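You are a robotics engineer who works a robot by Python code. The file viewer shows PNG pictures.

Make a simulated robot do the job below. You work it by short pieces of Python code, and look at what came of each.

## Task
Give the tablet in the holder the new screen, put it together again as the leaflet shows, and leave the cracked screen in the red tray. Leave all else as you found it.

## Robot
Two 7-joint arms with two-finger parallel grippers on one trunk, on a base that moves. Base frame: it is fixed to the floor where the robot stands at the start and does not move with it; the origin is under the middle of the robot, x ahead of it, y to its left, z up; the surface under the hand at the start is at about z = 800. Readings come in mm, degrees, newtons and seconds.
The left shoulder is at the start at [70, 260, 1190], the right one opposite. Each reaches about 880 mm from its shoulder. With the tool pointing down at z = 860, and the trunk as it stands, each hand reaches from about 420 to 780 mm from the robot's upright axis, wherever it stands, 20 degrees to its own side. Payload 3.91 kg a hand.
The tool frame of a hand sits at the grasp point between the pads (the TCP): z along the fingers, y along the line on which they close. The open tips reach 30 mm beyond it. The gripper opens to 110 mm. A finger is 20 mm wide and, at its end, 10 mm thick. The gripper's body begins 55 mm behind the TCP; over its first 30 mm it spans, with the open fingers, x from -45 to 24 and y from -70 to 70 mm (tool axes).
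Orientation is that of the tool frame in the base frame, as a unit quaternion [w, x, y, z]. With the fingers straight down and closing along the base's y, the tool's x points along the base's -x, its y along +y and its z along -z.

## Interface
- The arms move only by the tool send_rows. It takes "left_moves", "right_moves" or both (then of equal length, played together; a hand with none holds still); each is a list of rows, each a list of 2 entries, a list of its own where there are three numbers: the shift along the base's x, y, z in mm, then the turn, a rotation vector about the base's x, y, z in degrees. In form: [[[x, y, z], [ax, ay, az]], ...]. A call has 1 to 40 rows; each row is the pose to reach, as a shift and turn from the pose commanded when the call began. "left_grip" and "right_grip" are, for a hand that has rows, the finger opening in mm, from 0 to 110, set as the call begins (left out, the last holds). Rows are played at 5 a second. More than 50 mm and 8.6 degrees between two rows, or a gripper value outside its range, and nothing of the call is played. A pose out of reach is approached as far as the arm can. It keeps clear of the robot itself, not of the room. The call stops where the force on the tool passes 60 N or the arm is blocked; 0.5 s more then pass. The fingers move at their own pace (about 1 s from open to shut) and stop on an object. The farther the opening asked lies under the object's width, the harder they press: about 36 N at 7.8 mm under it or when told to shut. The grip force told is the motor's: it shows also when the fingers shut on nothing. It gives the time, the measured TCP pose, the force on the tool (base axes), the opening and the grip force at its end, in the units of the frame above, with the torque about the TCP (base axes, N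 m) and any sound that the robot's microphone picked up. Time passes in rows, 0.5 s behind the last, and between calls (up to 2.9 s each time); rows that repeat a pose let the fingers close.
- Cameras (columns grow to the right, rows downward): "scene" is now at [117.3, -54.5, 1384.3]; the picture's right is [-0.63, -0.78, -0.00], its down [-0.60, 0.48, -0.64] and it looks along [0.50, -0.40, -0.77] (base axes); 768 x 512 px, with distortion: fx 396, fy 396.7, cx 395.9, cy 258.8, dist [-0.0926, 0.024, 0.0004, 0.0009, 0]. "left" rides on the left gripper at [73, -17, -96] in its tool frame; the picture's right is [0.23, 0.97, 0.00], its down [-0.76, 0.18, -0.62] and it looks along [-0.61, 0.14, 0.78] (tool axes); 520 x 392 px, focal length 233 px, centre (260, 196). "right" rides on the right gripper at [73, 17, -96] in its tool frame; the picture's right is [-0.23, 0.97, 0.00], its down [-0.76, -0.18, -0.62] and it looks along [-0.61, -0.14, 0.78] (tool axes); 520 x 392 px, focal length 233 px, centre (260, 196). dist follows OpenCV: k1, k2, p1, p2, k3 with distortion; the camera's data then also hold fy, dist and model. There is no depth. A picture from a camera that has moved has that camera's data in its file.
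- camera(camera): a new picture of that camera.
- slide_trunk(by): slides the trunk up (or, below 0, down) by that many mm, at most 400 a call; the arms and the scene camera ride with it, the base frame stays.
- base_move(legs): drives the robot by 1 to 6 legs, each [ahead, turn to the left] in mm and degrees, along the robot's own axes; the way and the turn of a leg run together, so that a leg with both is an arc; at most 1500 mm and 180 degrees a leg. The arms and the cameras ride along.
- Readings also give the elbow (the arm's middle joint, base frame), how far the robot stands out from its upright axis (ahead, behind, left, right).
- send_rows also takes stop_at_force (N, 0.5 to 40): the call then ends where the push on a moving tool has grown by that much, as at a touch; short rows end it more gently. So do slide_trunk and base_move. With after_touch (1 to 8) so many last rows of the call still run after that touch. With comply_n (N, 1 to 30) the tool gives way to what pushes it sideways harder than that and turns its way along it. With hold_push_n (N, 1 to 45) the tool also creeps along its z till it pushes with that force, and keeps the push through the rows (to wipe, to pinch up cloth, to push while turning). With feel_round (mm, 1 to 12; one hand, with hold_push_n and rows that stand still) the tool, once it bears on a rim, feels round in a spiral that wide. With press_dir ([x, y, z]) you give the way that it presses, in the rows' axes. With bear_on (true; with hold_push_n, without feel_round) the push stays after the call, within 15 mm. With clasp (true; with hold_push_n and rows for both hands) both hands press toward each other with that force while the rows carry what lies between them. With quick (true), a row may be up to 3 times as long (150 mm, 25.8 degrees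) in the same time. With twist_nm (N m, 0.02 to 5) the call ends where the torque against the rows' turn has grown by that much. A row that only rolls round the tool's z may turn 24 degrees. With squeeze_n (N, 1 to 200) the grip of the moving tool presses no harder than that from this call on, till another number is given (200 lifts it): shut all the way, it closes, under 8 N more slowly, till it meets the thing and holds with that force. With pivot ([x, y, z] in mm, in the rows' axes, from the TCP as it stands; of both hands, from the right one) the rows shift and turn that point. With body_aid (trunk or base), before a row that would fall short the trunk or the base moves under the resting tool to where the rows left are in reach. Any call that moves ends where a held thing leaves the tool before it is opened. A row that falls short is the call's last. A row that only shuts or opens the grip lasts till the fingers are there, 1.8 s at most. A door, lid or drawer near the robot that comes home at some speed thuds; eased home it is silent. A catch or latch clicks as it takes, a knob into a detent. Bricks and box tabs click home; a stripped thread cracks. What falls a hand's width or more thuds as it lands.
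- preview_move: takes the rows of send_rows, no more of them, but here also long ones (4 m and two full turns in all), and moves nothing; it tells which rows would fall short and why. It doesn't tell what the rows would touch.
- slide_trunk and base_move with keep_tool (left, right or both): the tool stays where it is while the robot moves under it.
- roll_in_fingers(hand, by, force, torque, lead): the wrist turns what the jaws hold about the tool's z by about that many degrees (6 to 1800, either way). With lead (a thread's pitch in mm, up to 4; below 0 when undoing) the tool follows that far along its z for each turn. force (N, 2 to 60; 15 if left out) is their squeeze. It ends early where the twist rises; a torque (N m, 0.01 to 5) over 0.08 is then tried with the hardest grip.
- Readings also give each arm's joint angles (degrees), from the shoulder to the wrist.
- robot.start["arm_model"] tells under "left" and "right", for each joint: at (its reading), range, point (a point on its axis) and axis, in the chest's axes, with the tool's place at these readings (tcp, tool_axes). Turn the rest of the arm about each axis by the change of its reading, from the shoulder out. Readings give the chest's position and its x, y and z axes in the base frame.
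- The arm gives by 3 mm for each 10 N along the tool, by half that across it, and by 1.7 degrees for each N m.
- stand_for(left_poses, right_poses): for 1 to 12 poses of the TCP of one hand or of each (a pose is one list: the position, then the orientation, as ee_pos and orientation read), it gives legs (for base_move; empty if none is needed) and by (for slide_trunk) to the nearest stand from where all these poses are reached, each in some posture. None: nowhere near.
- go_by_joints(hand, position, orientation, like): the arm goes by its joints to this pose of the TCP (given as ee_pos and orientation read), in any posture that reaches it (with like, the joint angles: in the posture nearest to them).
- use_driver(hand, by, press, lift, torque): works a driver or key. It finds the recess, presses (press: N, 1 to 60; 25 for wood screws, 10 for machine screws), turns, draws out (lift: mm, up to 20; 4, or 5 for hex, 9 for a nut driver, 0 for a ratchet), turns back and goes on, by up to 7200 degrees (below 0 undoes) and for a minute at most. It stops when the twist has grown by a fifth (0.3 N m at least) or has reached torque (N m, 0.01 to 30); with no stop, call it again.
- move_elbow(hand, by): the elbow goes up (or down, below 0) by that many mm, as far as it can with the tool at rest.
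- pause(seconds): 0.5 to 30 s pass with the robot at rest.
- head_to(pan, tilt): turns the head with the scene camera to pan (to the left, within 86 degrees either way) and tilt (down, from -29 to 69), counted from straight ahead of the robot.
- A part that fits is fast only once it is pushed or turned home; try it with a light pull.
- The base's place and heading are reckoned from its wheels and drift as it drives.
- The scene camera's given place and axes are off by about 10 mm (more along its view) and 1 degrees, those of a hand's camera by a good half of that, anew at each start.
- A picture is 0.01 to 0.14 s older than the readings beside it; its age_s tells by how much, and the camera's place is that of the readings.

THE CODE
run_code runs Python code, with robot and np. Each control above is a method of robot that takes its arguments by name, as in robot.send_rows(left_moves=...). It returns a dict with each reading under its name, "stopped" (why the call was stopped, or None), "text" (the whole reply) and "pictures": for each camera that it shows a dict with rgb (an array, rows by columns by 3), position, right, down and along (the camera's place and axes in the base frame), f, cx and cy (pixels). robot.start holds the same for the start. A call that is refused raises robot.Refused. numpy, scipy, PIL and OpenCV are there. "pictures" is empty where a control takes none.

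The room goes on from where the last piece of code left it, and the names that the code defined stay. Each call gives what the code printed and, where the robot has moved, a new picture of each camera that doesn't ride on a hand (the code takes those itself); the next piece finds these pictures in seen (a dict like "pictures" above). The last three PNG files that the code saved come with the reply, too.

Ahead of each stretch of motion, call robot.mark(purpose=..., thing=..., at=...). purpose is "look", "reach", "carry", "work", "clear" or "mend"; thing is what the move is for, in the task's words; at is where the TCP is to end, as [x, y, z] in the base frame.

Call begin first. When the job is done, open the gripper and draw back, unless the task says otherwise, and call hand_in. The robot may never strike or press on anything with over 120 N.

Request:
begin()

```text
The code runs in /workdir/runs/start0.
clock: 0.0
left_ee_pos: [385.4, -35.9, 1018.3]
left_orientation: [0.0, 0.0, 1.0, 0.0]
left_ft_force: [-0.1, 0.2, -0.1]
left_ft_torque: [0.01, -0.01, 0.01]
left_grip_width: 109.9
left_gripper_force: 0.1
left_joint angles: [130.4, -9.5, -117.3, 112.3, -43.9, 25.0, -147.6]
left_elbow: [362.1, 169.2, 1418.1]
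right_ee_pos: [370.0, -512.8, 956.7]
right_orientation: [0.0, 0.0, 1.0, 0.0]
right_ft_force: [-0.2, 0.2, -0.6]
right_ft_torque: [-0.03, 0.04, 0.03]
right_grip_width: 110.0
right_gripper_force: 0.1
right_joint angles: [-27.9, 114.8, 11.3, 119.9, -63.1, 9.9, 130.8]
right_elbow: [175.1, -603.2, 1321.3]
trunk travel left (down, up): [-700.0, 240.0]
robot x, y, heading: [0.5, 2.2, 0.1]
stands out: [438.0, 284.0, 325.0, 683.0]
chest position: [1.0, -0.5, 1190.1]
chest axes: [[1.0, 0.0, -0.0001], [0.0, 1.0, 0.0003], [0.0001, -0.0003, 1.0]]
head pan, tilt: [-38.9, 50.4]
at 0 s; pictures: scene
```

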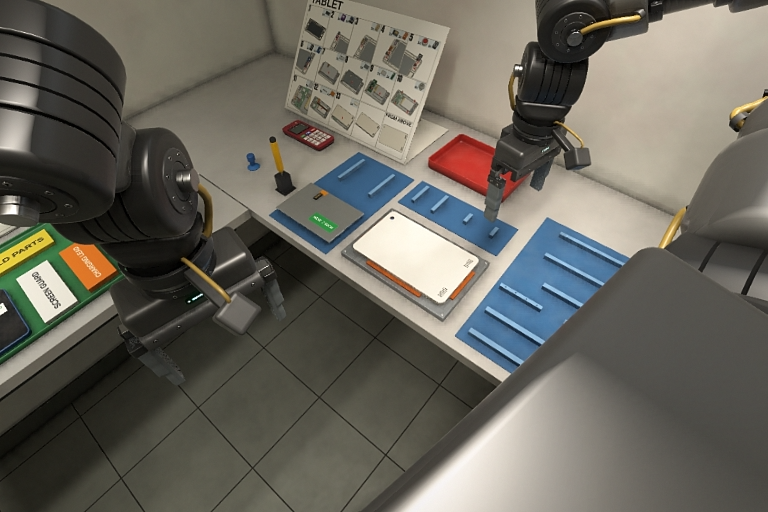

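```python
from PIL import Image
import cv2, os
print(robot.start.keys())
print(robot.start['text'] if 'text' in robot.start else '')
print(robot.start['arm_model'])
P={}
for c in ['scene','left','right']:
    r=robot.camera(camera=c)
    p=r['pictures'][c]; P[c]=p
    print(c,{k:v for k,v in p.items() if k!='rgb'})
im=Image.fromarray(P['scene']['rgb']).crop((270,0,470,170)).resize((1400,1190),Image.LANCZOS); im.save('leaf.png')
Image.fromarray(P['left']['rgb']).resize((1040,784),Image.LANCZOS).save('l.png')
Image.fromarray(P['right']['rgb']).resize((1040,784),Image.LANCZOS).save('r.png')
print(os.getcwd())
```

```text
dict_keys(['stopped', 'text', 'clock', 'left_ee_pos', 'left_orientation', 'left_ft_force', 'left_ft_torque', 'left_grip_width', 'left_gripper_force', 'left_joint angles', 'left_elbow', 'right_ee_pos', 'right_orientation', 'right_ft_force', 'right_ft_torque', 'right_grip_width', 'right_gripper_force', 'right_joint angles', 'right_elbow', 'trunk travel left (down, up)', 'robot x, y, heading', 'stands out', 'chest position', 'chest axes', 'head pan, tilt', 'pictures', 'arm_model'])
clock: 0.0
left_ee_pos: [385.4, -35.9, 1018.3]
left_orientation: [0.0, 0.0, 1.0, 0.0]
left_ft_force: [-0.1, 0.2, -0.1]
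left_ft_torque: [0.01, -0.01, 0.01]
left_grip_width: 109.9
left_gripper_force: 0.1
left_joint angles: [130.4, -9.5, -117.3, 112.3, -43.9, 25.0, -147.6]
left_elbow: [362.1, 169.2, 1418.1]
right_ee_pos: [370.0, -512.8, 956.7]
right_orientation: [0.0, 0.0, 1.0, 0.0]
right_ft_force: [-0.2, 0.2, -0.6]
right_ft_torque: [-0.03, 0.04, 0.03]
right_grip_width: 110.0
right_gripper_force: 0.1
right_joint angles: [-27.9, 114.8, 11.3, 119.9, -63.1, 9.9, 130.8]
right_elbow: [175.1, -603.2, 1321.3]
trunk travel left (down, up): [-700.0, 240.0]
robot x, y, heading: [0.5, 2.2, 0.1]
stands out: [438.0, 284.0, 325.0, 683.0]
chest position: [1.0, -0.5, 1190.1]
chest axes: [[1.0, 0.0, -0.0001], [0.0, 1.0, 0.0003], [0.0001, -0.0003, 1.0]]
head pan, tilt: [-38.9, 50.4]
{'left': {'at': [130.36, -9.49, -117.31, 112.31, -43.86, 24.99, -147.62], 'range': [[-66.0, 170.0], [-23.0, 147.0], [-147.0, 147.0], [2.0, 144.0], [-84.0, 84.0], [-115.0, 115.0], [-172.0, 172.0]], 'point': [[69.8, 188.1, 0.0], [69.8, 260.5, 0.0], [155.1, 241.8, 72.5], [359.9, 171.0, 228.0], [357.3, -17.8, 89.5], [385.0, -35.3, 19.2], [385.0, -35.3, -35.8]], 'axis': [[0.0, -1.0, 0.0003], [-0.6477, 0.0002, 0.7619], [-0.7515, 0.1647, -0.6389], [0.6331, 0.4523, -0.6281], [-0.7657, 0.485, -0.4225], [0.5352, 0.8447, -0.0002], [0.0001, 0.0002, 1.0]], 'slides': [False, False, False, False, False, False, False], 'tcp': [385.0, -35.3, -170.8], 'tool_axes': [[-1.0, -0.0004, 0.0001], [-0.0004, 1.0, -0.0002], [-0.0001, -0.0002, -1.0]]}, 'right': {'at': [-27.89, 114.85, 11.29, 119.88, -63.06, 9.88, 130.79], 'range': [[-66.0, 170.0], [-23.0, 147.0], [-147.0, 147.0], [2.0, 144.0], [-84.0, 84.0], [-115.0, 115.0], [-172.0, 172.0]], 'point': [[69.8, -187.5, 0.1], [69.8, -259.8, 0.2], [92.1, -362.8, 42.3], [173.7, -600.6, 131.4], [362.0, -502.3, 33.1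], [370.7, -512.4, -43.3], [370.7, -512.4, -98.3]], 'axis': [[0.0, -1.0, 0.0003], [-0.8839, 0.0001, 0.4677], [0.1965, -0.9073, 0.3716], [0.2431, 0.4123, 0.878], [0.6436, -0.7458, 0.172], [0.7571, 0.6533, -0.0004], [0.0, -0.0005, -1.0]], 'slides': [False, False, False, False, False, False, False], 'tcp': [370.7, -512.5, -233.3], 'tool_axes': [[-1.0, -0.0001, 0.0], [-0.0001, 1.0, -0.0005], [0.0, -0.0005, -1.0]]}}
scene {'position': array([ 117.3,  -54.5, 1384.3]), 'right': array([-6.275e-01, -7.786e-01, -1.000e-04]), 'down': array([-0.6   ,  0.4837, -0.6372]), 'along': array([ 0.4962, -0.3998, -0.7707]), 'f': 396.0, 'cx': 395.9, 'cy': 258.8, 'fy': 396.7, 'dist': array([-0.0926,  0.024 ,  0.0004,  0.0009,  0.    ]), 'model': 'radial', 'age_s': 0.109}
left {'position': array([ 311.9,  -55. , 1113.2]), 'right': array([-2.281e-01,  9.737e-01, -4.000e-04]), 'down': array([0.7616, 0.1787, 0.623 ]), 'along': array([ 0.6067,  0.1418, -0.7822]), 'f': 233.4, 'cx': 260.0, 'cy': 196.0, 'age_s': 0.131}
right {'position': array([ 298.2, -495.7, 1052.2]), 'right': array([ 0.2274,  0.9738, -0.0017]), 'down': array([ 0.7618, -0.1767,  0.6233]), 'along': array([ 0.6066, -0.143 , -0.782 ]), 'f': 233.4, 'cx': 260.0, 'cy': 196.0, 'age_s': 0.106}
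/workdir/runs/start0
at 0 s; pictures: leaf.png, l.png, r.png
```

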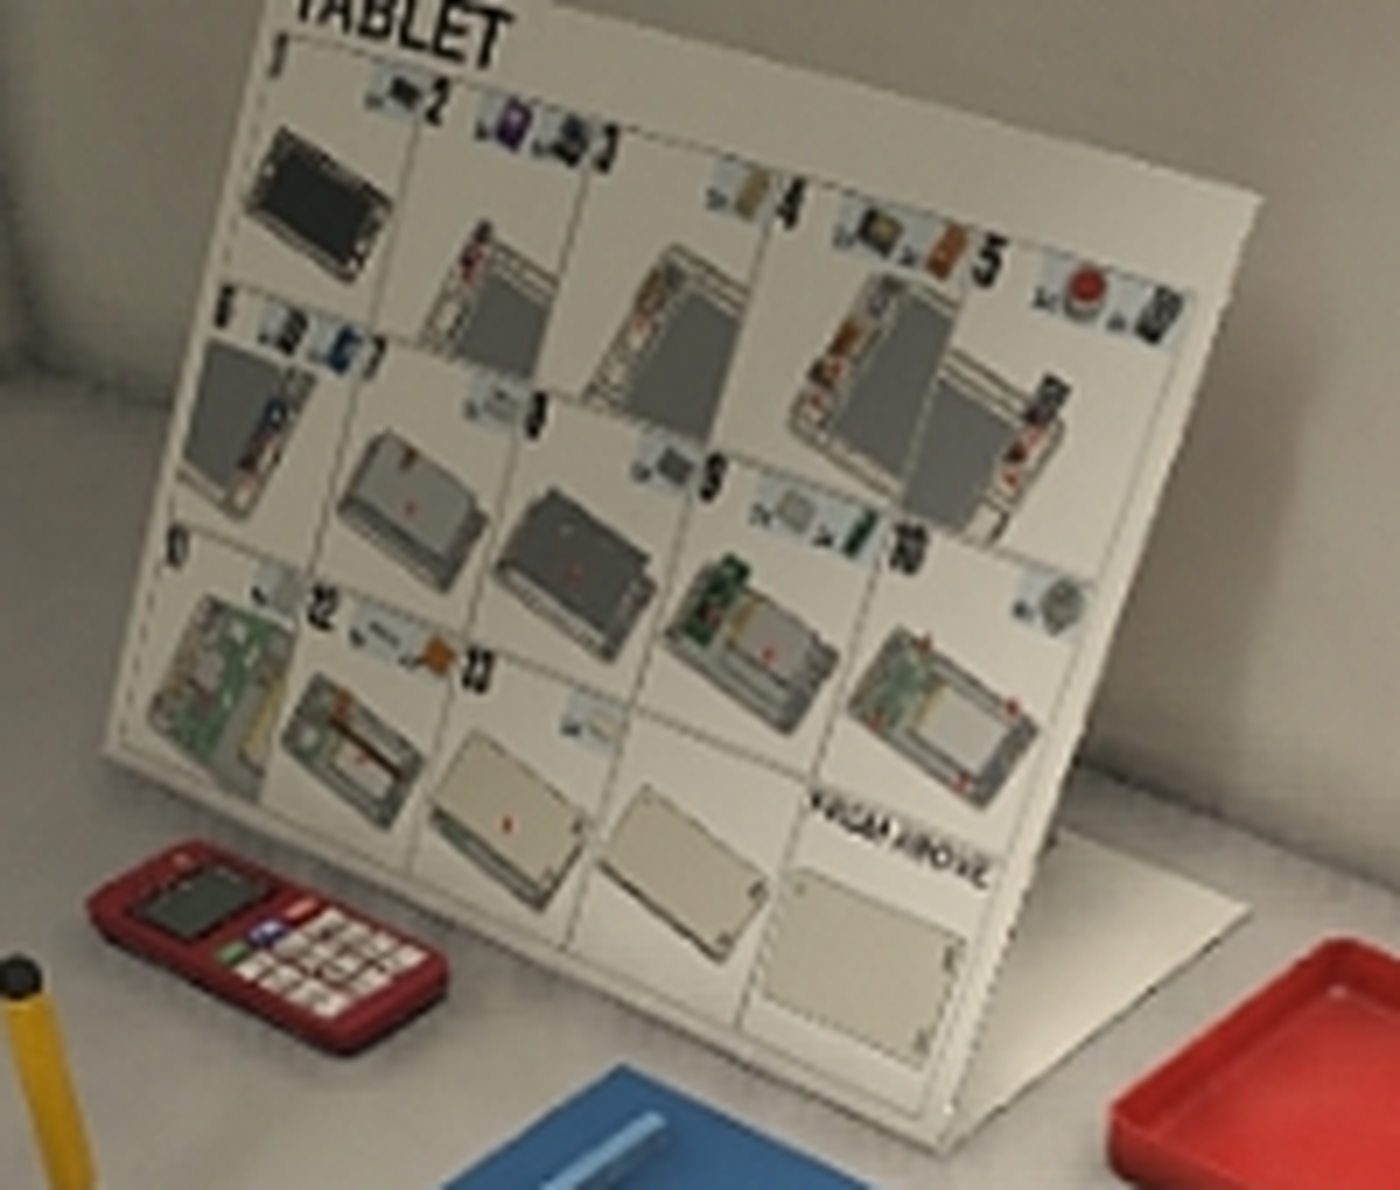

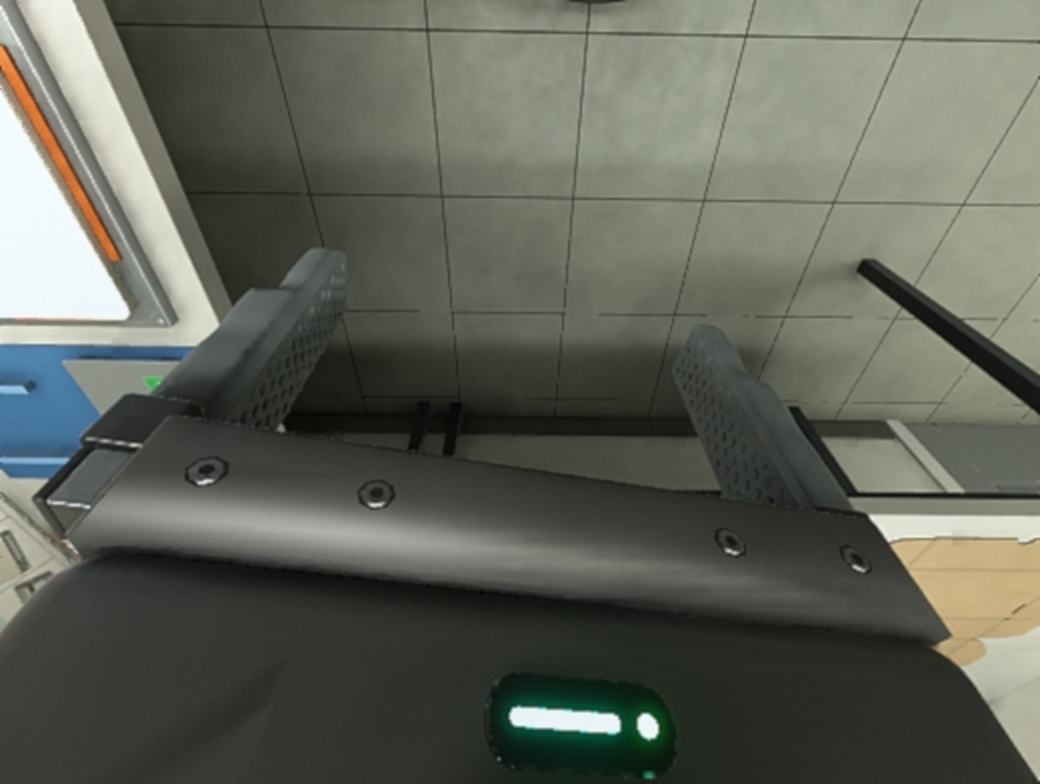

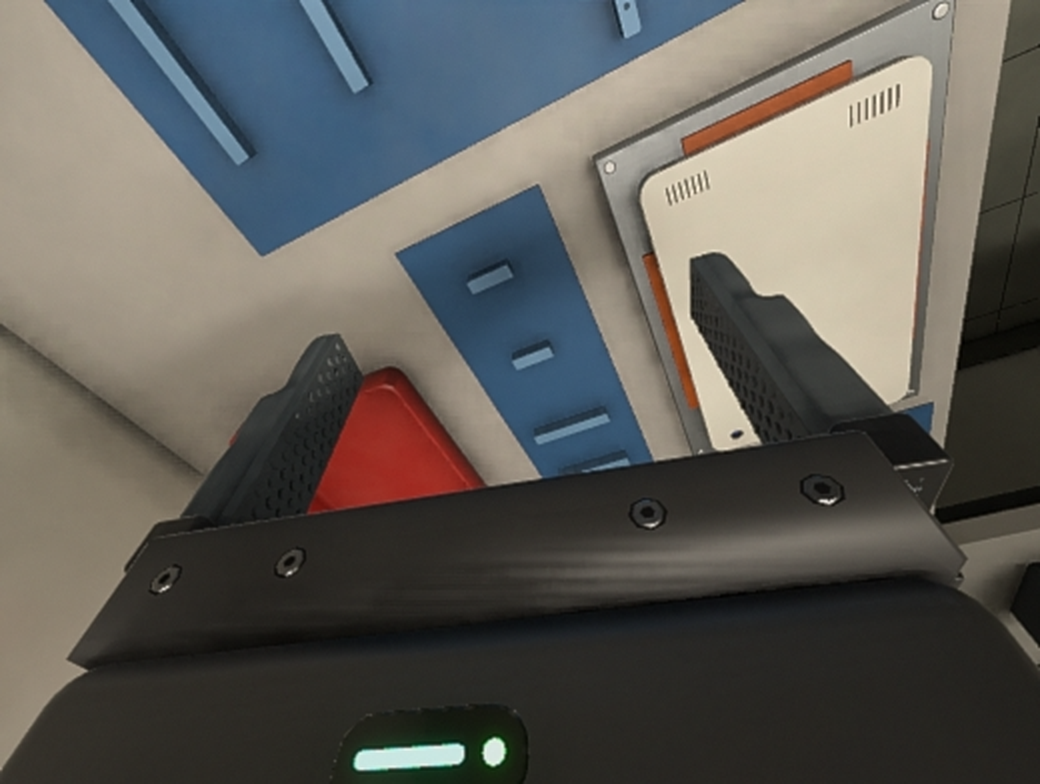

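```python
from scipy.spatial.transform import Rotation as Rot
def Kof(p):
    return np.array([[p['f'],0,p['cx']],[0,p.get('fy',p['f']),p['cy']],[0,0,1.]]), np.array(p.get('dist',np.zeros(5)),float)
def Rof(p):
    R=np.array([p['right'],p['down'],p['along']],float)
    u,s,vt=np.linalg.svd(R); return u@vt
def ray(p,u,v):
    K,d=Kof(p)
    x=cv2.undistortPointsIter(np.array([[[u,v]]],float),K,d,None,None,(3,100,1e-9))[0,0]
    r=Rof(p).T@np.array([x[0],x[1],1.]); return r/np.linalg.norm(r)
def onz(p,u,v,z):
    r=ray(p,u,v); o=np.array(p['position'],float); return o+r*(z-o[2])/r[2]
def proj(p,X):
    X=np.atleast_2d(np.array(X,float)); K,d=Kof(p)
    c=(X-np.array(p['position']))@Rof(p).T
    return cv2.projectPoints(c.reshape(-1,1,3),np.zeros(3),np.zeros(3),K,d)[0].reshape(-1,2)
def crop(p,box,s,name,grid=0):
    a=p['rgb'] if isinstance(p,dict) else p
    x0,y0,x1,y1=box
    im=Image.fromarray(a).crop(box).resize((int((x1-x0)*s),int((y1-y0)*s)),Image.BICUBIC)
    if grid:
        from PIL import ImageDraw
        d=ImageDraw.Draw(im)
        for x in range((x0//grid+1)*grid,x1,grid):
            X=(x-x0+.5)*s; d.line([(X,0),(X,10)],fill=(255,0,0)); d.text((X+2,10),str(x),fill=(255,255,0))
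        for y in range((y0//grid+1)*grid,y1,grid):
            Y=(y-y0+.5)*s; d.line([(0,Y),(10,Y)],fill=(255,0,0)); d.text((12,Y-5),str(y),fill=(255,255,0))
    im.save(name); return im
def ortho(p,x0,x1,y0,y1,z,s,name=None,grid=0):
    # top view: image right = +x, image up = +y
    xs=np.arange(x0,x1,1/s); ys=np.arange(y1,y0,-1/s)
    X,Y=np.meshgrid(xs,ys); pts=np.stack([X.ravel(),Y.ravel(),np.full(X.size,float(z))],1)
    K,d=Kof(p); c=(pts-np.array(p['position']))@Rof(p).T
    x=c[:,0]/c[:,2]; y=c[:,1]/c[:,2]; r2=x*x+y*y
    k=1+d[0]*r2+d[1]*r2**2+d[4]*r2**3
    xd=x*k+2*d[2]*x*y+d[3]*(r2+2*x*x); yd=y*k+d[2]*(r2+2*y*y)+2*d[3]*x*y
    u=K[0,0]*xd+K[0,2]; v=K[1,1]*yd+K[1,2]; u[c[:,2]<=0]=-9
    out=cv2.remap(p['rgb'],u.reshape(X.shape).astype('f4'),v.reshape(X.shape).astype('f4'),cv2.INTER_CUBIC)
    if name:
        o=out.copy()
        if grid:
            for gx in range(int(np.ceil(x0/grid))*grid,int(x1),grid):
                a=int(round((gx-x0)*s)); cv2.line(o,(a,0),(a,12),(255,255,0),1); cv2.putText(o,str(gx),(a+2,22),0,0.4,(255,255,0),1)
                for gy in range(int(np.ceil(y0/grid))*grid,int(y1),grid):
                    b=int(round((y1-gy)*s)); cv2.drawMarker(o,(a,b),(255,0,255),cv2.MARKER_CROSS,5,1)
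            for gy in range(int(np.ceil(y0/grid))*grid,int(y1),grid):
                b=int(round((y1-gy)*s)); cv2.line(o,(0,b),(12,b),(255,255,0),1); cv2.putText(o,str(gy),(14,b+4),0,0.4,(255,255,0),1)
        Image.fromarray(o).save(name)
    return out
S0=P['scene']
crop(S0,(220,110,560,350),4.5,'a.png',20)
ortho(S0,0,900,-850,-150,800,1.6,'b.png',50)
crop(S0,(0,200,200,400),5,'c.png',20)
```

```text
at 0 s; pictures: a.png, b.png, c.png
```

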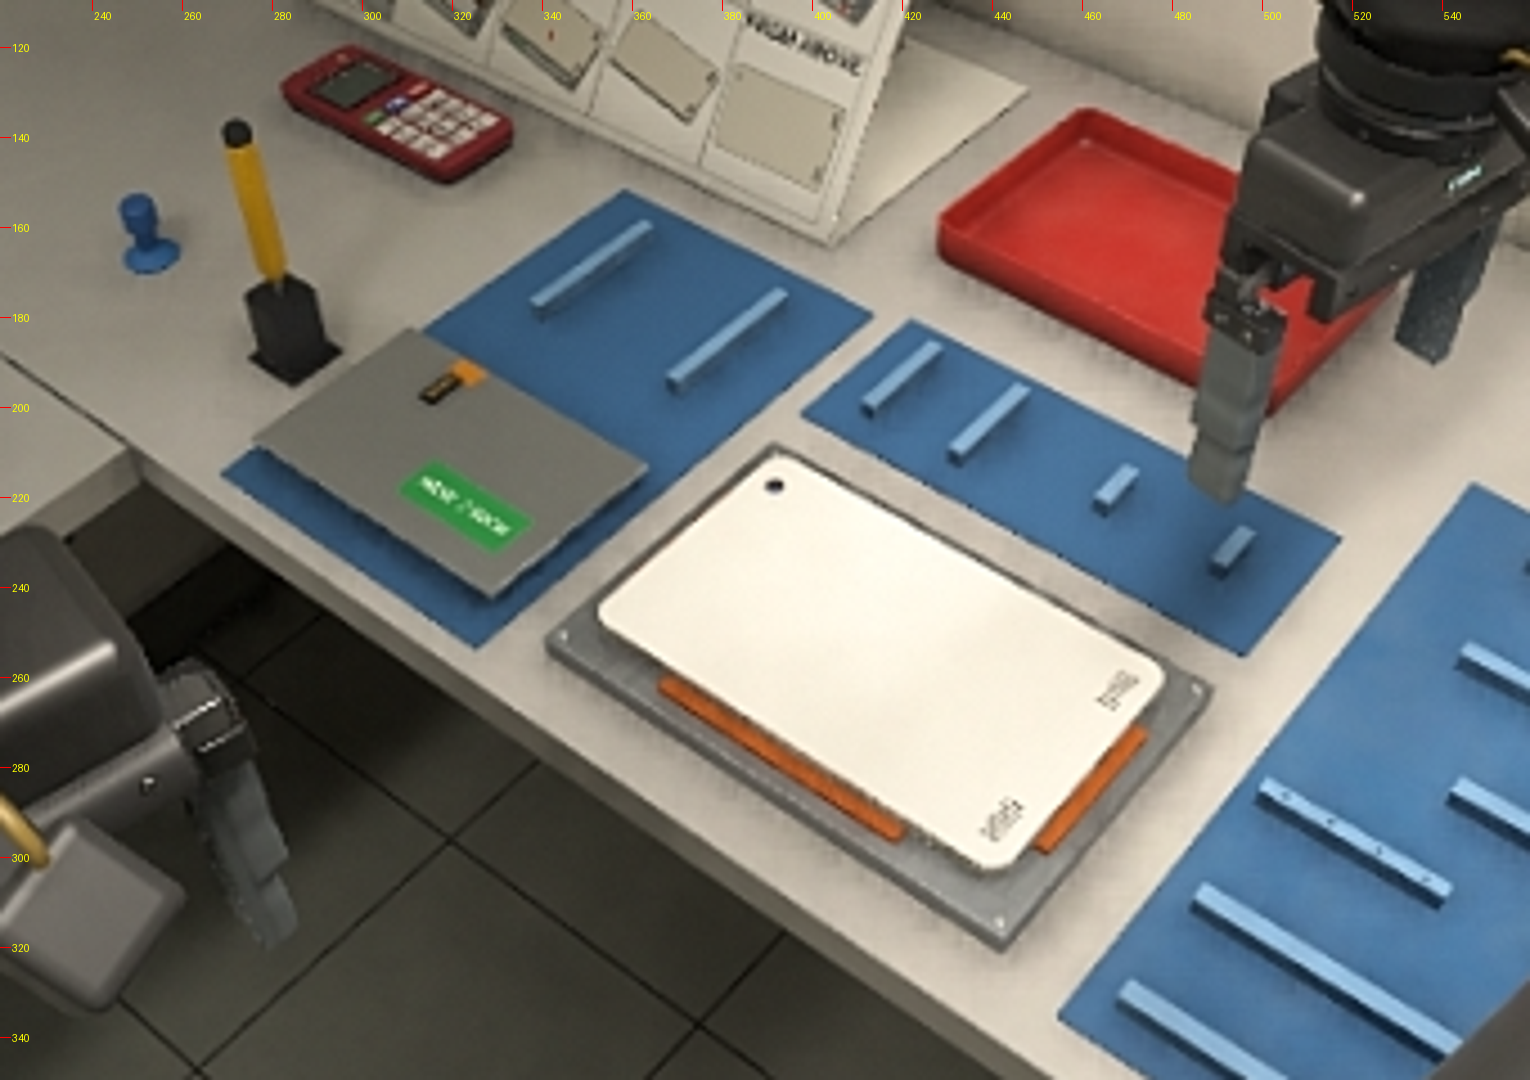

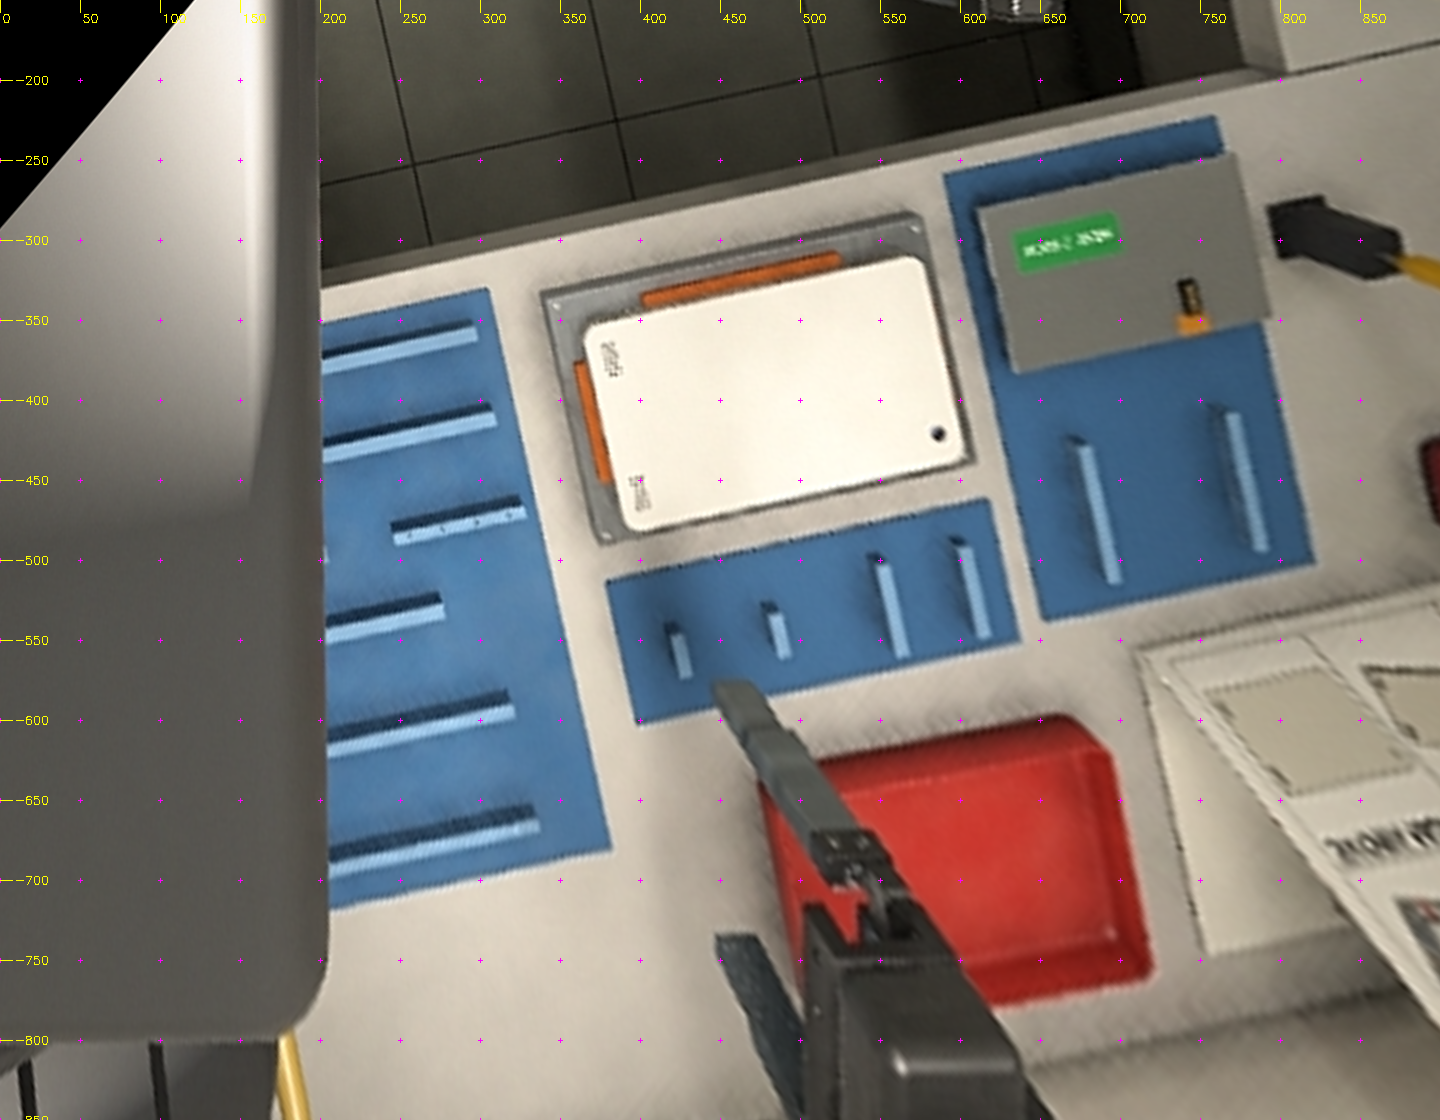

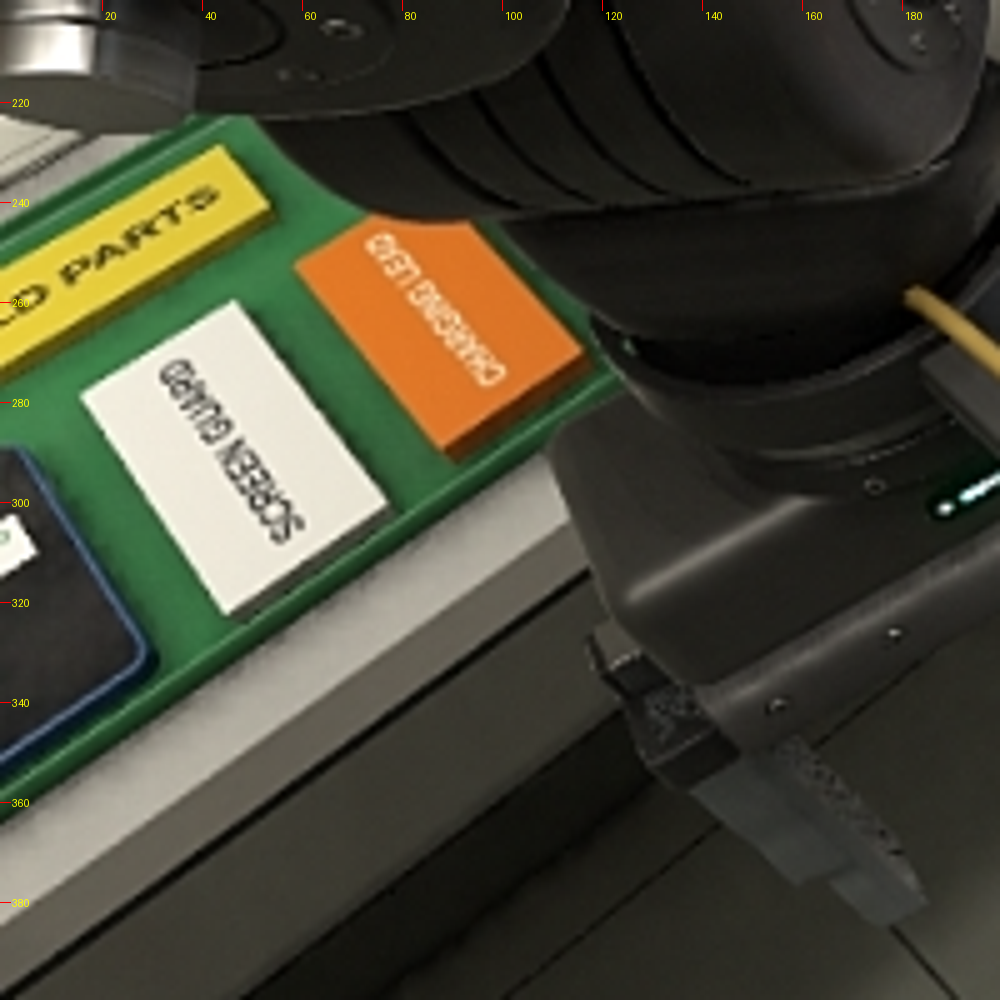

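```python
np.set_printoptions(precision=1,suppress=True,linewidth=160)
for n,(u,v) in dict(cup=(253,166),drvbase=(284.5,188),edge1=(250,211),edge2=(455,350),side1=(248,209),side2=(0,366),leafR=(404,163),leafL=(285,108),calc=(308,137)).items():
    print(n,onz(S0,u,v,800))
L0=P['left']; R0=P['right']
for n,(u,v) in dict(leg=(432,132),l2=(212,201),l3=(228,201)).items(): print(n,onz(L0,u,v,0))
ortho(L0,-100,1600,-700,1000,0,0.6,'a.png',100)
ortho(R0,100,650,-800,-250,800,2,'b.png',50)
crop(S0,(235,125,305,200),14,'c.png',10)
```

```text
cup [ 938.5 -270.6  800. ]
drvbase [ 815.1 -291.2  800. ]
edge1 [ 795.7 -196.   800. ]
edge2 [ 284.8 -312.1  800. ]
side1 [ 804.4 -195.3  800. ]
side2 [729.6 305.4 800. ]
leafR [ 714.  -560.3  800. ]
leafL [1132.4 -461.9  800. ]
calc [ 959.  -437.5  800. ]
leg [580.2 891.2   0. ]
l2 [1281.9 -134.1    0. ]
l3 [1259.2  -37.4    0. ]
at 0 s; pictures: a.png, b.png, c.png
```

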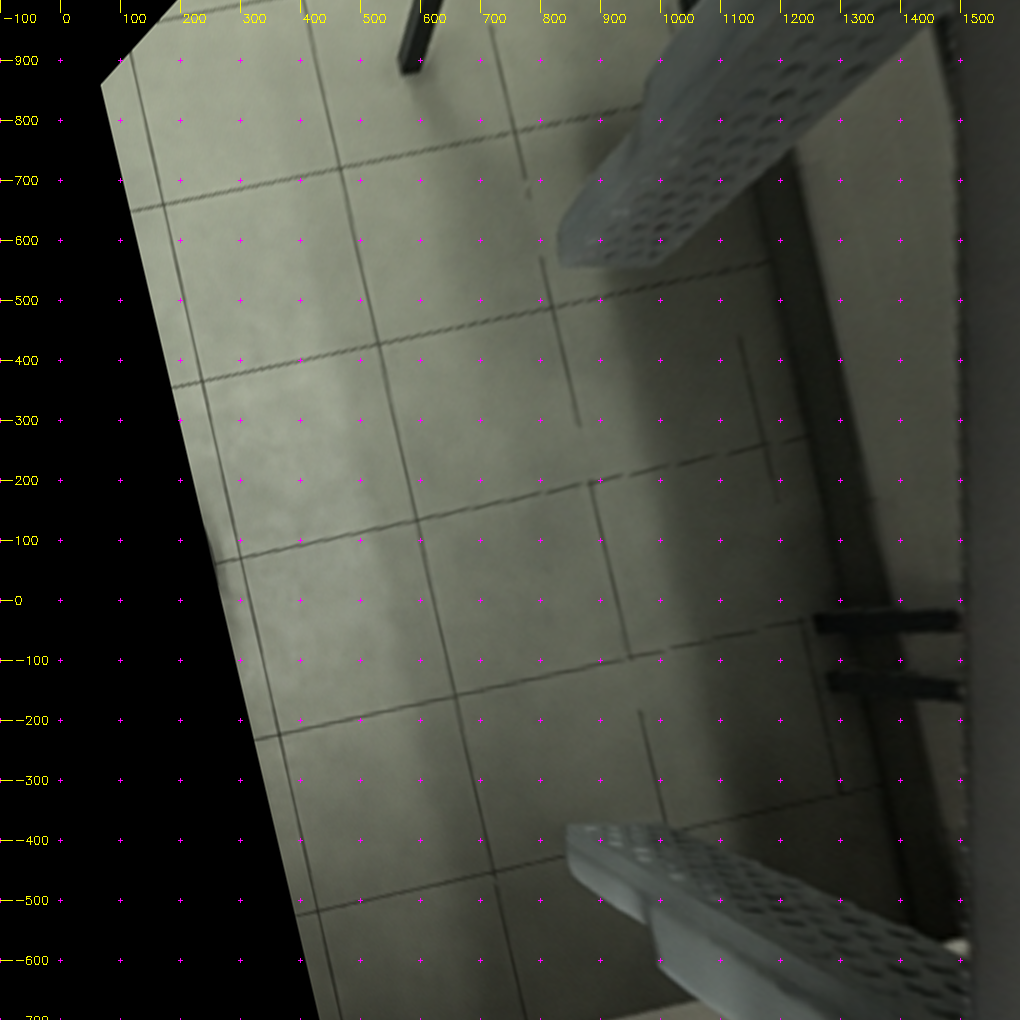

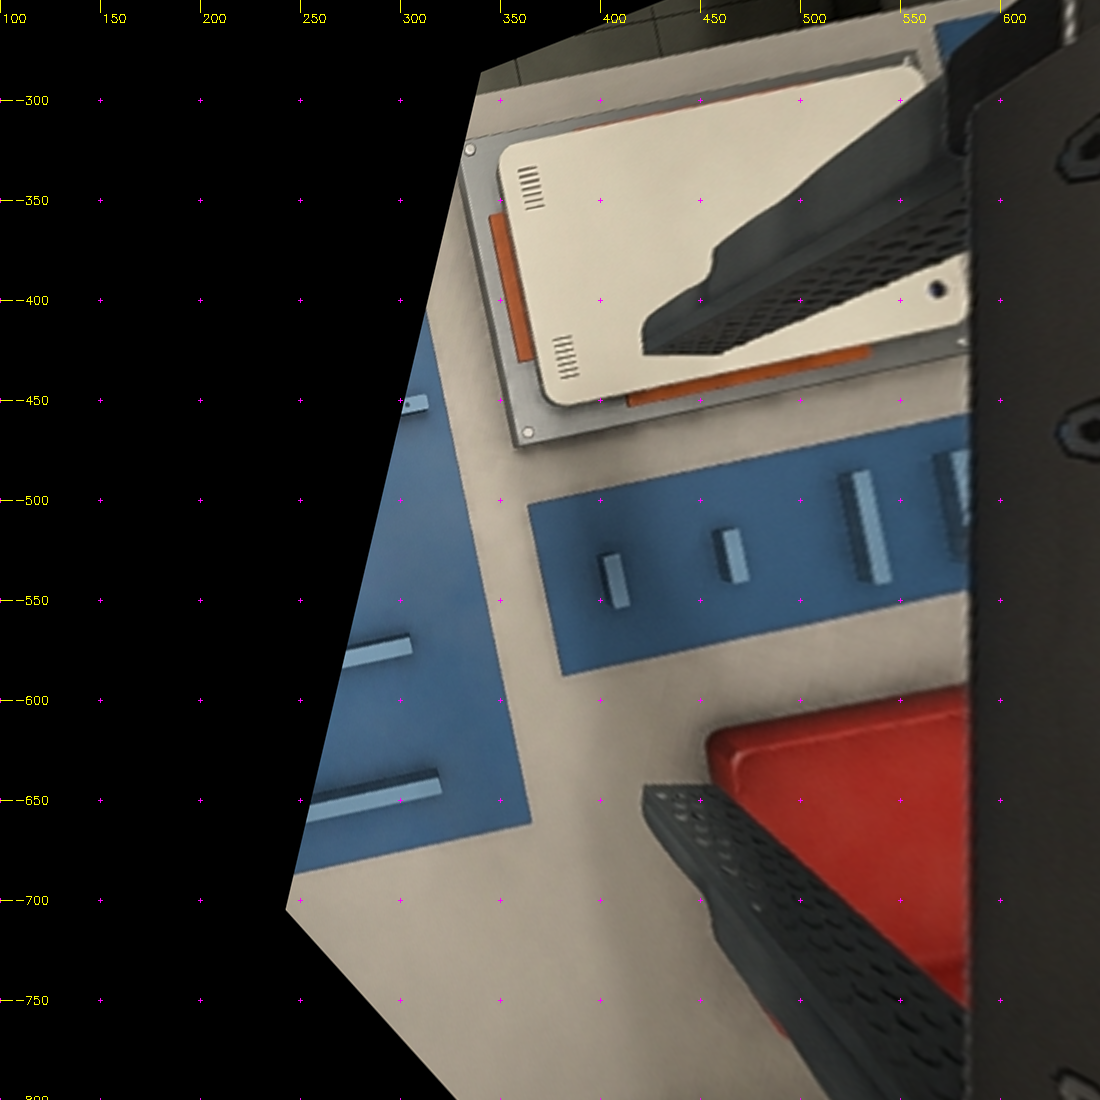

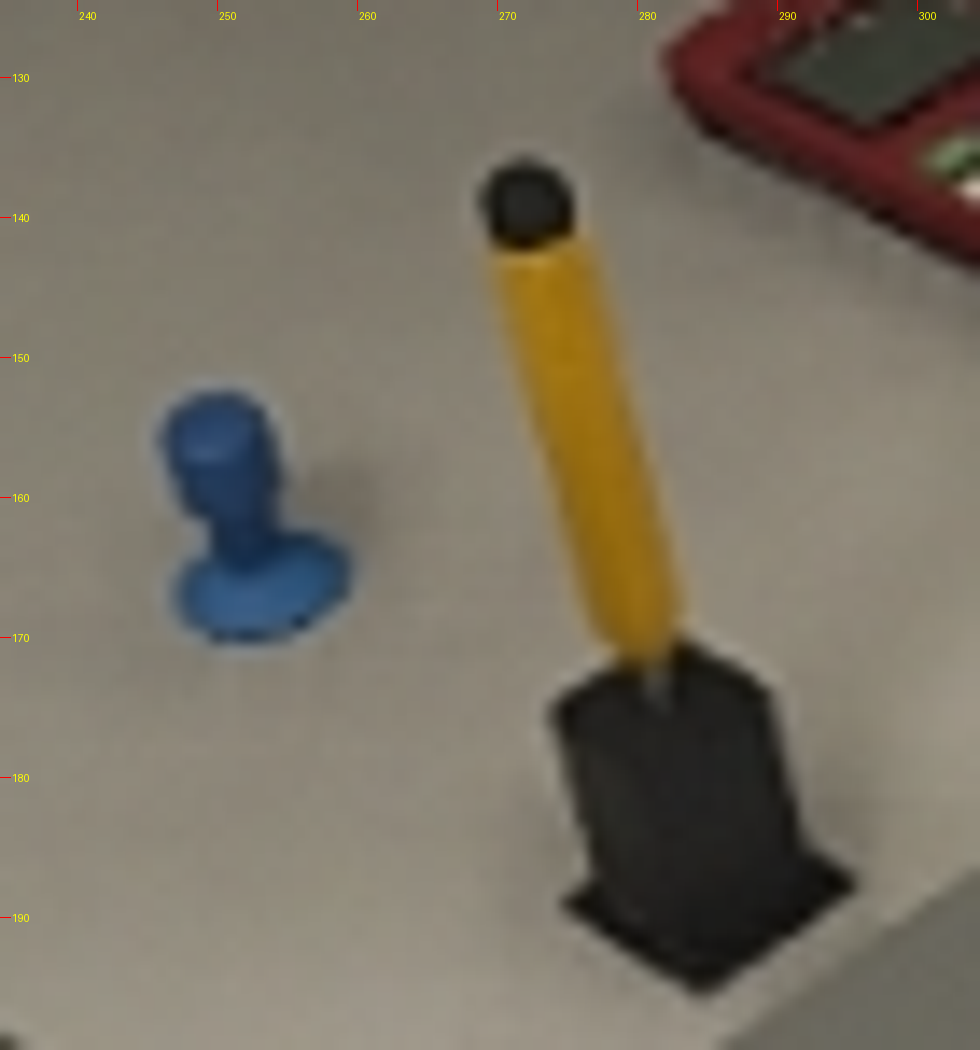

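```python
from scipy.optimize import least_squares
AM=robot.start['arm_model']
def fk(hand,q,full=False):
    m=AM[hand]; R=np.eye(3); t=np.zeros(3); pts=[]
    for i in range(7):
        a=np.array(m['axis'][i]); a=a/np.linalg.norm(a); p=np.array(m['point'][i])
        pts.append(R@p+t)
        Ri=Rot.from_rotvec(a*np.radians(q[i]-m['at'][i])).as_matrix()
        t=R@(p-Ri@p)+t; R=R@Ri
    tcp=R@np.array(m['tcp'])+t; Rt=R@np.array(m['tool_axes']).T
    return (tcp,Rt,pts) if full else (tcp,Rt)
def Rz(d): return Rot.from_euler('z',d,degrees=True).as_matrix()
RD=np.diag([-1.,1,-1])
def ik(hand,p,R,q0,w=0.002):
    rg=np.array(AM[hand]['range']); q0=np.clip(q0,rg[:,0]+1,rg[:,1]-1)
    mid=rg.mean(1); half=(rg[:,1]-rg[:,0])/2
    def f(q):
        a,b=fk(hand,q)
        return np.r_[a-p,200*Rot.from_matrix(b@R.T).as_rotvec(),0.5*((q-mid)/half)**4]
    s=least_squares(f,q0,bounds=(rg[:,0],rg[:,1]),max_nfev=60)
    return s.x,np.linalg.norm(s.fun[:6]),np.min(np.minimum(s.x-rg[:,0],rg[:,1]-s.x))
for h in AM:
    _,_,pts=fk(h,AM[h]['at'],True); print(h,np.linalg.norm(pts[3]-pts[1]),np.linalg.norm(pts[5]-pts[3]))
tg={'left':dict(cup=(442,860,830),drv=(438,736,910),drvup=(438,736,980),tab=(456,385,850),tabR=(410,300,930),rail=(505,145,920),cover=(660,110,850),scr=(430,610,850),spare=(580,610,850),tray=(770,426,850)),
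    'right':dict(drv=(438,736,910),tab=(456,385,850),tabL=(410,470,850),rail=(505,145,920),cover=(660,110,850),near=(430,110,850),small=(610,470,850),scr=(430,610,850),spare=(580,610,850),tray=(770,426,850))}
def test(stand,zc=1190):
    for h in tg:
        out=[]
        for n,p in tg[h].items():
            pr=Rz(-stand[2])@(np.array(p)-[stand[0],stand[1],zc])
            best=None
            for q0 in ([40,40,0,90,0,30,0],[60,60,-60 if h=='left' else 60,90,0,30,0],AM[h]['at']):
                q,e,mg=ik(h,pr,Rz(-stand[2])@RD,np.array(q0,float))
                if best is None or (e<1 and (best[1]>1 or mg>best[2])) or (e>=1 and e<best[1]): best=(q,e,mg)
            out.append(f"{n}:{'%.0f'%best[2] if best[1]<1 else 'X%.0f'%best[1]}")
        print(stand,h,' '.join(out))
for st in [(0,350,0),(-30,350,0),(0,380,0),(0,330,-10),(0,380,10)]: test(st)
```

```text
left 379.67388638145763 294.59657160259013
right 379.6752428062699 277.6838670142722
(0, 350, 0) left cup:15 drv:14 drvup:14 tab:3 tabR:12 rail:X48 cover:X111 scr:X31 spare:16 tray:X36
(0, 350, 0) right drv:X147 tab:X43 tabL:X34 rail:X40 cover:2 near:X37 small:X48 scr:X89 spare:X95 tray:X75
(-30, 350, 0) left cup:15 drv:14 drvup:12 tab:0 tabR:10 rail:X55 cover:X121 scr:6 spare:15 tray:X57
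(-30, 350, 0) right drv:X149 tab:X34 tabL:X25 rail:X48 cover:15 near:X41 small:X36 scr:X96 spare:X104 tray:X95
(0, 380, 0) left cup:15 drv:15 drvup:13 tab:4 tabR:8 rail:X65 cover:X127 scr:X20 spare:15 tray:X42
(0, 380, 0) right drv:X129 tab:X48 tabL:X42 rail:X24 cover:X4 near:X21 small:X28 scr:X66 spare:X78 tray:X65
(0, 330, -10) left cup:10 drv:19 drvup:16 tab:8 tabR:24 rail:2 cover:X42 scr:1 spare:14 tray:17
(0, 330, -10) right drv:X208 tab:X22 tabL:X42 rail:X79 cover:15 near:X61 small:X85 scr:X132 spare:X152 tray:X136
(0, 380, 10) left cup:16 drv:17 drvup:16 tab:0 tabR:X2 rail:X112 cover:X174 scr:X28 spare:X11 tray:X78
(0, 380, 10) right drv:X82 tab:X59 tabL:X54 rail:0 cover:X17 near:X4 small:3 scr:X21 spare:X52 tray:X31
at 0 s; pictures: none, as the robot has not moved
```

```python
def quat(R):
    x,y,z,w=Rot.from_matrix(R).as_quat(); return [float(w),float(x),float(y),float(z)]
def Rq(q): return Rot.from_quat([q[1],q[2],q[3],q[0]]).as_matrix()
import time
def test2(stand,yaw=0,dz=0):
    for h in tg:
        out=[]
        for n,p in tg[h].items():
            pr=Rz(-stand[2])@(np.array(p)-[stand[0],stand[1],dz])
            pose=[float(a) for a in pr]+quat(Rz(yaw-stand[2])@RD)
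            try:
                r=robot.stand_for(**{h+'_poses':[pose]})
                out.append(f"{n}:{'ok' if not r.get('legs') and not r.get('by') else (r.get('legs'),r.get('by'))}")
            except robot.Refused as e: out.append(f"{n}:{e}")
        print(stand,h,' | '.join(out))
t=time.time()
r=robot.stand_for(left_poses=[[500,100,850,0,0,1,0]]); print(r); print(time.time()-t)
test2((0,350,0)); print(time.time()-t)
```

```text
{'stopped': None, 'text': 'legs: []\nby: 0.0', 'legs': [], 'by': 0.0, 'pictures': {}}
0.3172879219055176
(0, 350, 0) left cup:ok | drv:ok | drvup:ok | tab:ok | tabR:ok | rail:([[0.0, -45.0], [106.1, 0.0], [0.0, 45.0]], 0.0) | cover:([[0.0, -33.7], [270.4, 0.0], [0.0, 33.7]], 0.0) | scr:ok | spare:ok | tray:([[225.0, 0.0]], 0.0)
(0, 350, 0) right drv:([[0.0, -71.6], [-237.2, 0.0], [0.0, 86.6]], 0.0) | tab:([], 100.0) | tabL:([[0.0, 15.0]], 100.0) | rail:ok | cover:([[75.0, 0.0]], 0.0) | near:ok | small:([[0.0, 63.4], [167.7, 0.0], [0.0, -63.4]], 0.0) | scr:([[0.0, -71.6], [-237.2, 0.0], [0.0, 71.6]], 0.0) | spare:([[0.0, 71.6], [237.2, 0.0], [0.0, -71.6]], 0.0) | tray:([[0.0, 33.7], [270.4, 0.0], [0.0, -33.7]], 0.0)
8.082072019577026
at 0 s; pictures: scene
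```

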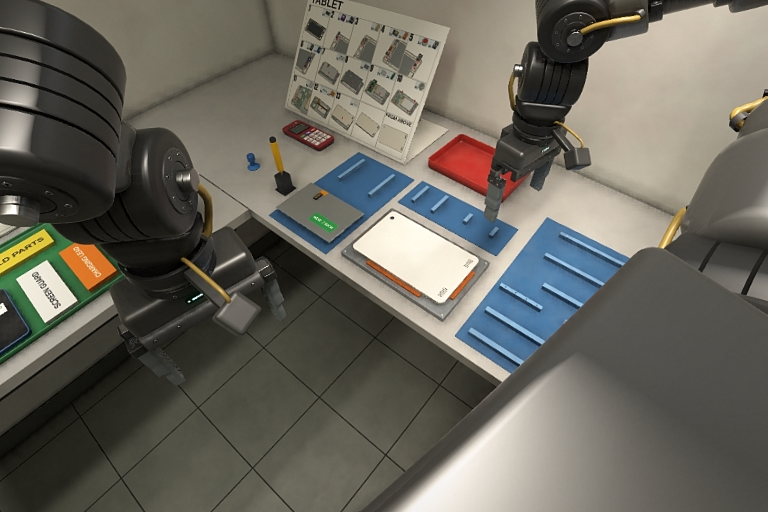

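```python
def bfk(hand,Q):
    m=AM[hand]; N=len(Q); R=np.tile(np.eye(3),(N,1,1)); t=np.zeros((N,3)); ax=[];pt=[]
    for i in range(7):
        a=np.array(m['axis'][i]); a=a/np.linalg.norm(a); p=np.array(m['point'][i])
        pt.append(R@p+t); ax.append(R@a)
        th=np.radians(Q[:,i]-m['at'][i]); Kx=np.array([[0,-a[2],a[1]],[a[2],0,-a[0]],[-a[1],a[0],0]])
        Ri=np.eye(3)+np.sin(th)[:,None,None]*Kx+(1-np.cos(th))[:,None,None]*(Kx@Kx)
        t=np.einsum('nij,nj->ni',R,p-Ri@p)+t; R=R@Ri
    return R@np.array(m['tcp'])+t,R@np.array(m['tool_axes']).T,np.stack(ax,1),np.stack(pt,1)
def bik(hand,Pp,Rr,Q0,it=60,mg=3,null=0.0):
    rg=np.array(AM[hand]['range']); lo=rg[:,0]+mg; hi=rg[:,1]-mg; Q=np.clip(Q0,lo,hi)
    for k in range(it):
        p,R,ax,pt=bfk(hand,Q)
        e=np.concatenate([Pp-p,200*Rot.from_matrix(Rr@R.transpose(0,2,1)).as_rotvec()],1)
        J=np.concatenate([np.cross(ax,p[:,None]-pt),200*ax],2).transpose(0,2,1)
        for rep in range(2):
            dq=np.einsum('nji,nj->ni',J,np.linalg.solve(J@J.transpose(0,2,1)+(400 if k<it-15 else 50)*np.eye(6),e[...,None])[...,0])
            if rep==0:
                blk=((Q<=lo+1e-6)&(dq<0))|((Q>=hi-1e-6)&(dq>0)); J=J*(~blk)[:,None,:]
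        dq=np.degrees(dq); dq*=np.minimum(1,20/np.maximum(np.abs(dq).max(1),1e-9))[:,None]
        Q=np.clip(Q+dq,lo,hi)
    return Q,np.linalg.norm(e,axis=1)
def reachmap(hand,zrel,R=RD,n=14):
    xs=np.arange(200,801,50); ys=np.arange(-750,751,50)
    G=np.array([[x,y,zrel] for x in xs for y in ys],float); rg=np.array(AM[hand]['range'])
    Pp=np.repeat(G,n,0); Q0=np.random.uniform(rg[:,0],rg[:,1],(len(Pp),7))
    Q,e=bik(hand,Pp,np.tile(R,(len(Pp),1,1)),Q0)
    ok=(e.reshape(-1,n)<1.5).any(1).reshape(len(xs),len(ys))
    print(hand,zrel,'cols y=750..-750')
    for i in range(len(xs)-1,-1,-1): print('%4d '%xs[i],''.join(('#' if o else ('|' if y==0 else '.'))+' ' for o,y in zip(ok[i][::-1],ys[::-1])))
for z in (-240,-340,-440): reachmap('right',z)
reachmap('left',-340)
```

```text
right -240 cols y=750..-750
 800  . . . . . . . . . . . . . . . | . . . . . . . . . . . . . . . 
 750  . . . . . . . . . . . . . . . | . . # # # # # . . . . . . . . 
 700  . . . . . . . . . . . . . . . # # # # # # # # # # # . . . . . 
 650  . . . . . . . . . . . . . . . # . # # # # . # . # # # # . . . 
 600  . . . . . . . . . . . . . . # # # # # # # # # # # # # # # # . 
 550  . . . . . . . . . . . . . . # # # # # . # # # # # # # # # # # 
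 500  . . . . . . . . . . . . . # # | . . . # # # # # # # # # # # # 
 450  . . . . . . . . . . . . . # # # # . # . . # # # # # # # # # # 
 400  . . . . . . . . . . . . . # # # # # . # . . # # # # # # # # # 
 350  . . . . . . . . . . . . . # . # # # # . . . # # # # # # # # # 
 300  . . . . . . . . . . . . . # . # # . . . . . . . # # # # # # # 
 250  . . . . . . . . . . . . . . # | . . . . . . . . . # # # # # # 
 200  . . . . . . . . . . . . . . . | . . . . . . . . . . # # # # # 
right -340 cols y=750..-750
 800  . . . . . . . . . . . . . . . | . . . . . . . . . . . . . . . 
 750  . . . . . . . . . . . . . . . | . . . . . . . . . . . . . . . 
 700  . . . . . . . . . . . . . . . | # # # # # # # # # # . . . . . 
 650  . . . . . . . . . . . . . . . # # # # # # # # # # # # # . . . 
 600  . . . . . . . . . . . . . . . # # # # . # # # # # # # # # . . 
 550  . . . . . . . . . . . . . . # # # # # # # # # # # # # # # # . 
 500  . . . . . . . . . . . . . # # # . . . # # # # # # # # # # # # 
 450  . . . . . . . . . . . . . # # # # # . . # # # # # # # # # # # 
 400  . . . . . . . . . . . . . # # # # # . . . # # # # # # # # # # 
 350  . . . . . . . . . . . . . # # | . # # . . . # # # # # # # # # 
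 300  . . . . . . . . . . . . . # # | # # . . . . . # # # # # # # # 
 250  . . . . . . . . . . . . . . # # # . . . . . . . # # # # # # # 
 200  . . . . . . . . . . . . . . . | . . . . . . . . . # # # # # # 
right -440 cols y=750..-750
 800  . . . . . . . . . . . . . . . | . . . . . . . . . . . . . . . 
 750  . . . . . . . . . . . . . . . | . . . . . . . . . . . . . . . 
 700  . . . . . . . . . . . . . . . | . . # # # # # # . . . . . . . 
 650  . . . . . . . . . . . . . . . # # # # # # # # # # # . . . . . 
 600  . . . . . . . . . . . . . . # # # # # # # # # # # # # # . . . 
 550  . . . . . . . . . . . . . . # # # # # # # # # # # # # # # . . 
 500  . . . . . . . . . . . . . # # # # # # # # # # # # # # # # # . 
 450  . . . . . . . . . . . . . # # # # . # # # # # # # # # # # # # 
 400  . . . . . . . . . . . . . # # | . # . . # # # # # # # # # # # 
 350  . . . . . . . . . . . . # . # # # . . . . . # # # # # # # # # 
 300  . . . . . . . . . . . . # # # # # # # # . # # # # # # # # # # 
 250  . . . . . . . . . . . . . . # # # # # # # # # # # # # # # # # 
 200  . . . . . . . . . . . . . . . | # # . . . . . # # # # # # # # 
left -340 cols y=750..-750
 800  . . . . . . . . . . . . . . . | . . . . . . . . . . . . . . . 
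 750  . . . . . . . . . . . . . . . | . . . . . . . . . . . . . . . 
 700  . . . . . # # # # # # # # # # | . . . . . . . . . . . . . . . 
 650  . . . # # # # # # # # # # # # # . . . . . . . . . . . . . . . 
 600  . . # # # # # # # # # # # . # # . . . . . . . . . . . . . . . 
 550  . # # # # # # # # # # # # # # # # . . . . . . . . . . . . . . 
 500  # # # # # # # # . # # . # . # # # # . . . . . . . . . . . . . 
 450  # # # # # # # # # # # . . . # | # # . . . . . . . . . . . . . 
 400  # # # # # # # # # # . . . # # | # . . . . . . . . . . . . . . 
 350  # # # # # # # # # # . # # # # | # # . . . . . . . . . . . . . 
 300  # # # # # # # # . . . . # # # # . # . . . . . . . . . . . . . 
 250  # # # # # # # . . . . . . . # | # . . . . . . . . . . . . . . 
 200  # # # # # # . . . . . . . . . | . . . . . . . . . . . . . . .
at 0 s; pictures: none, as the robot has not moved
```

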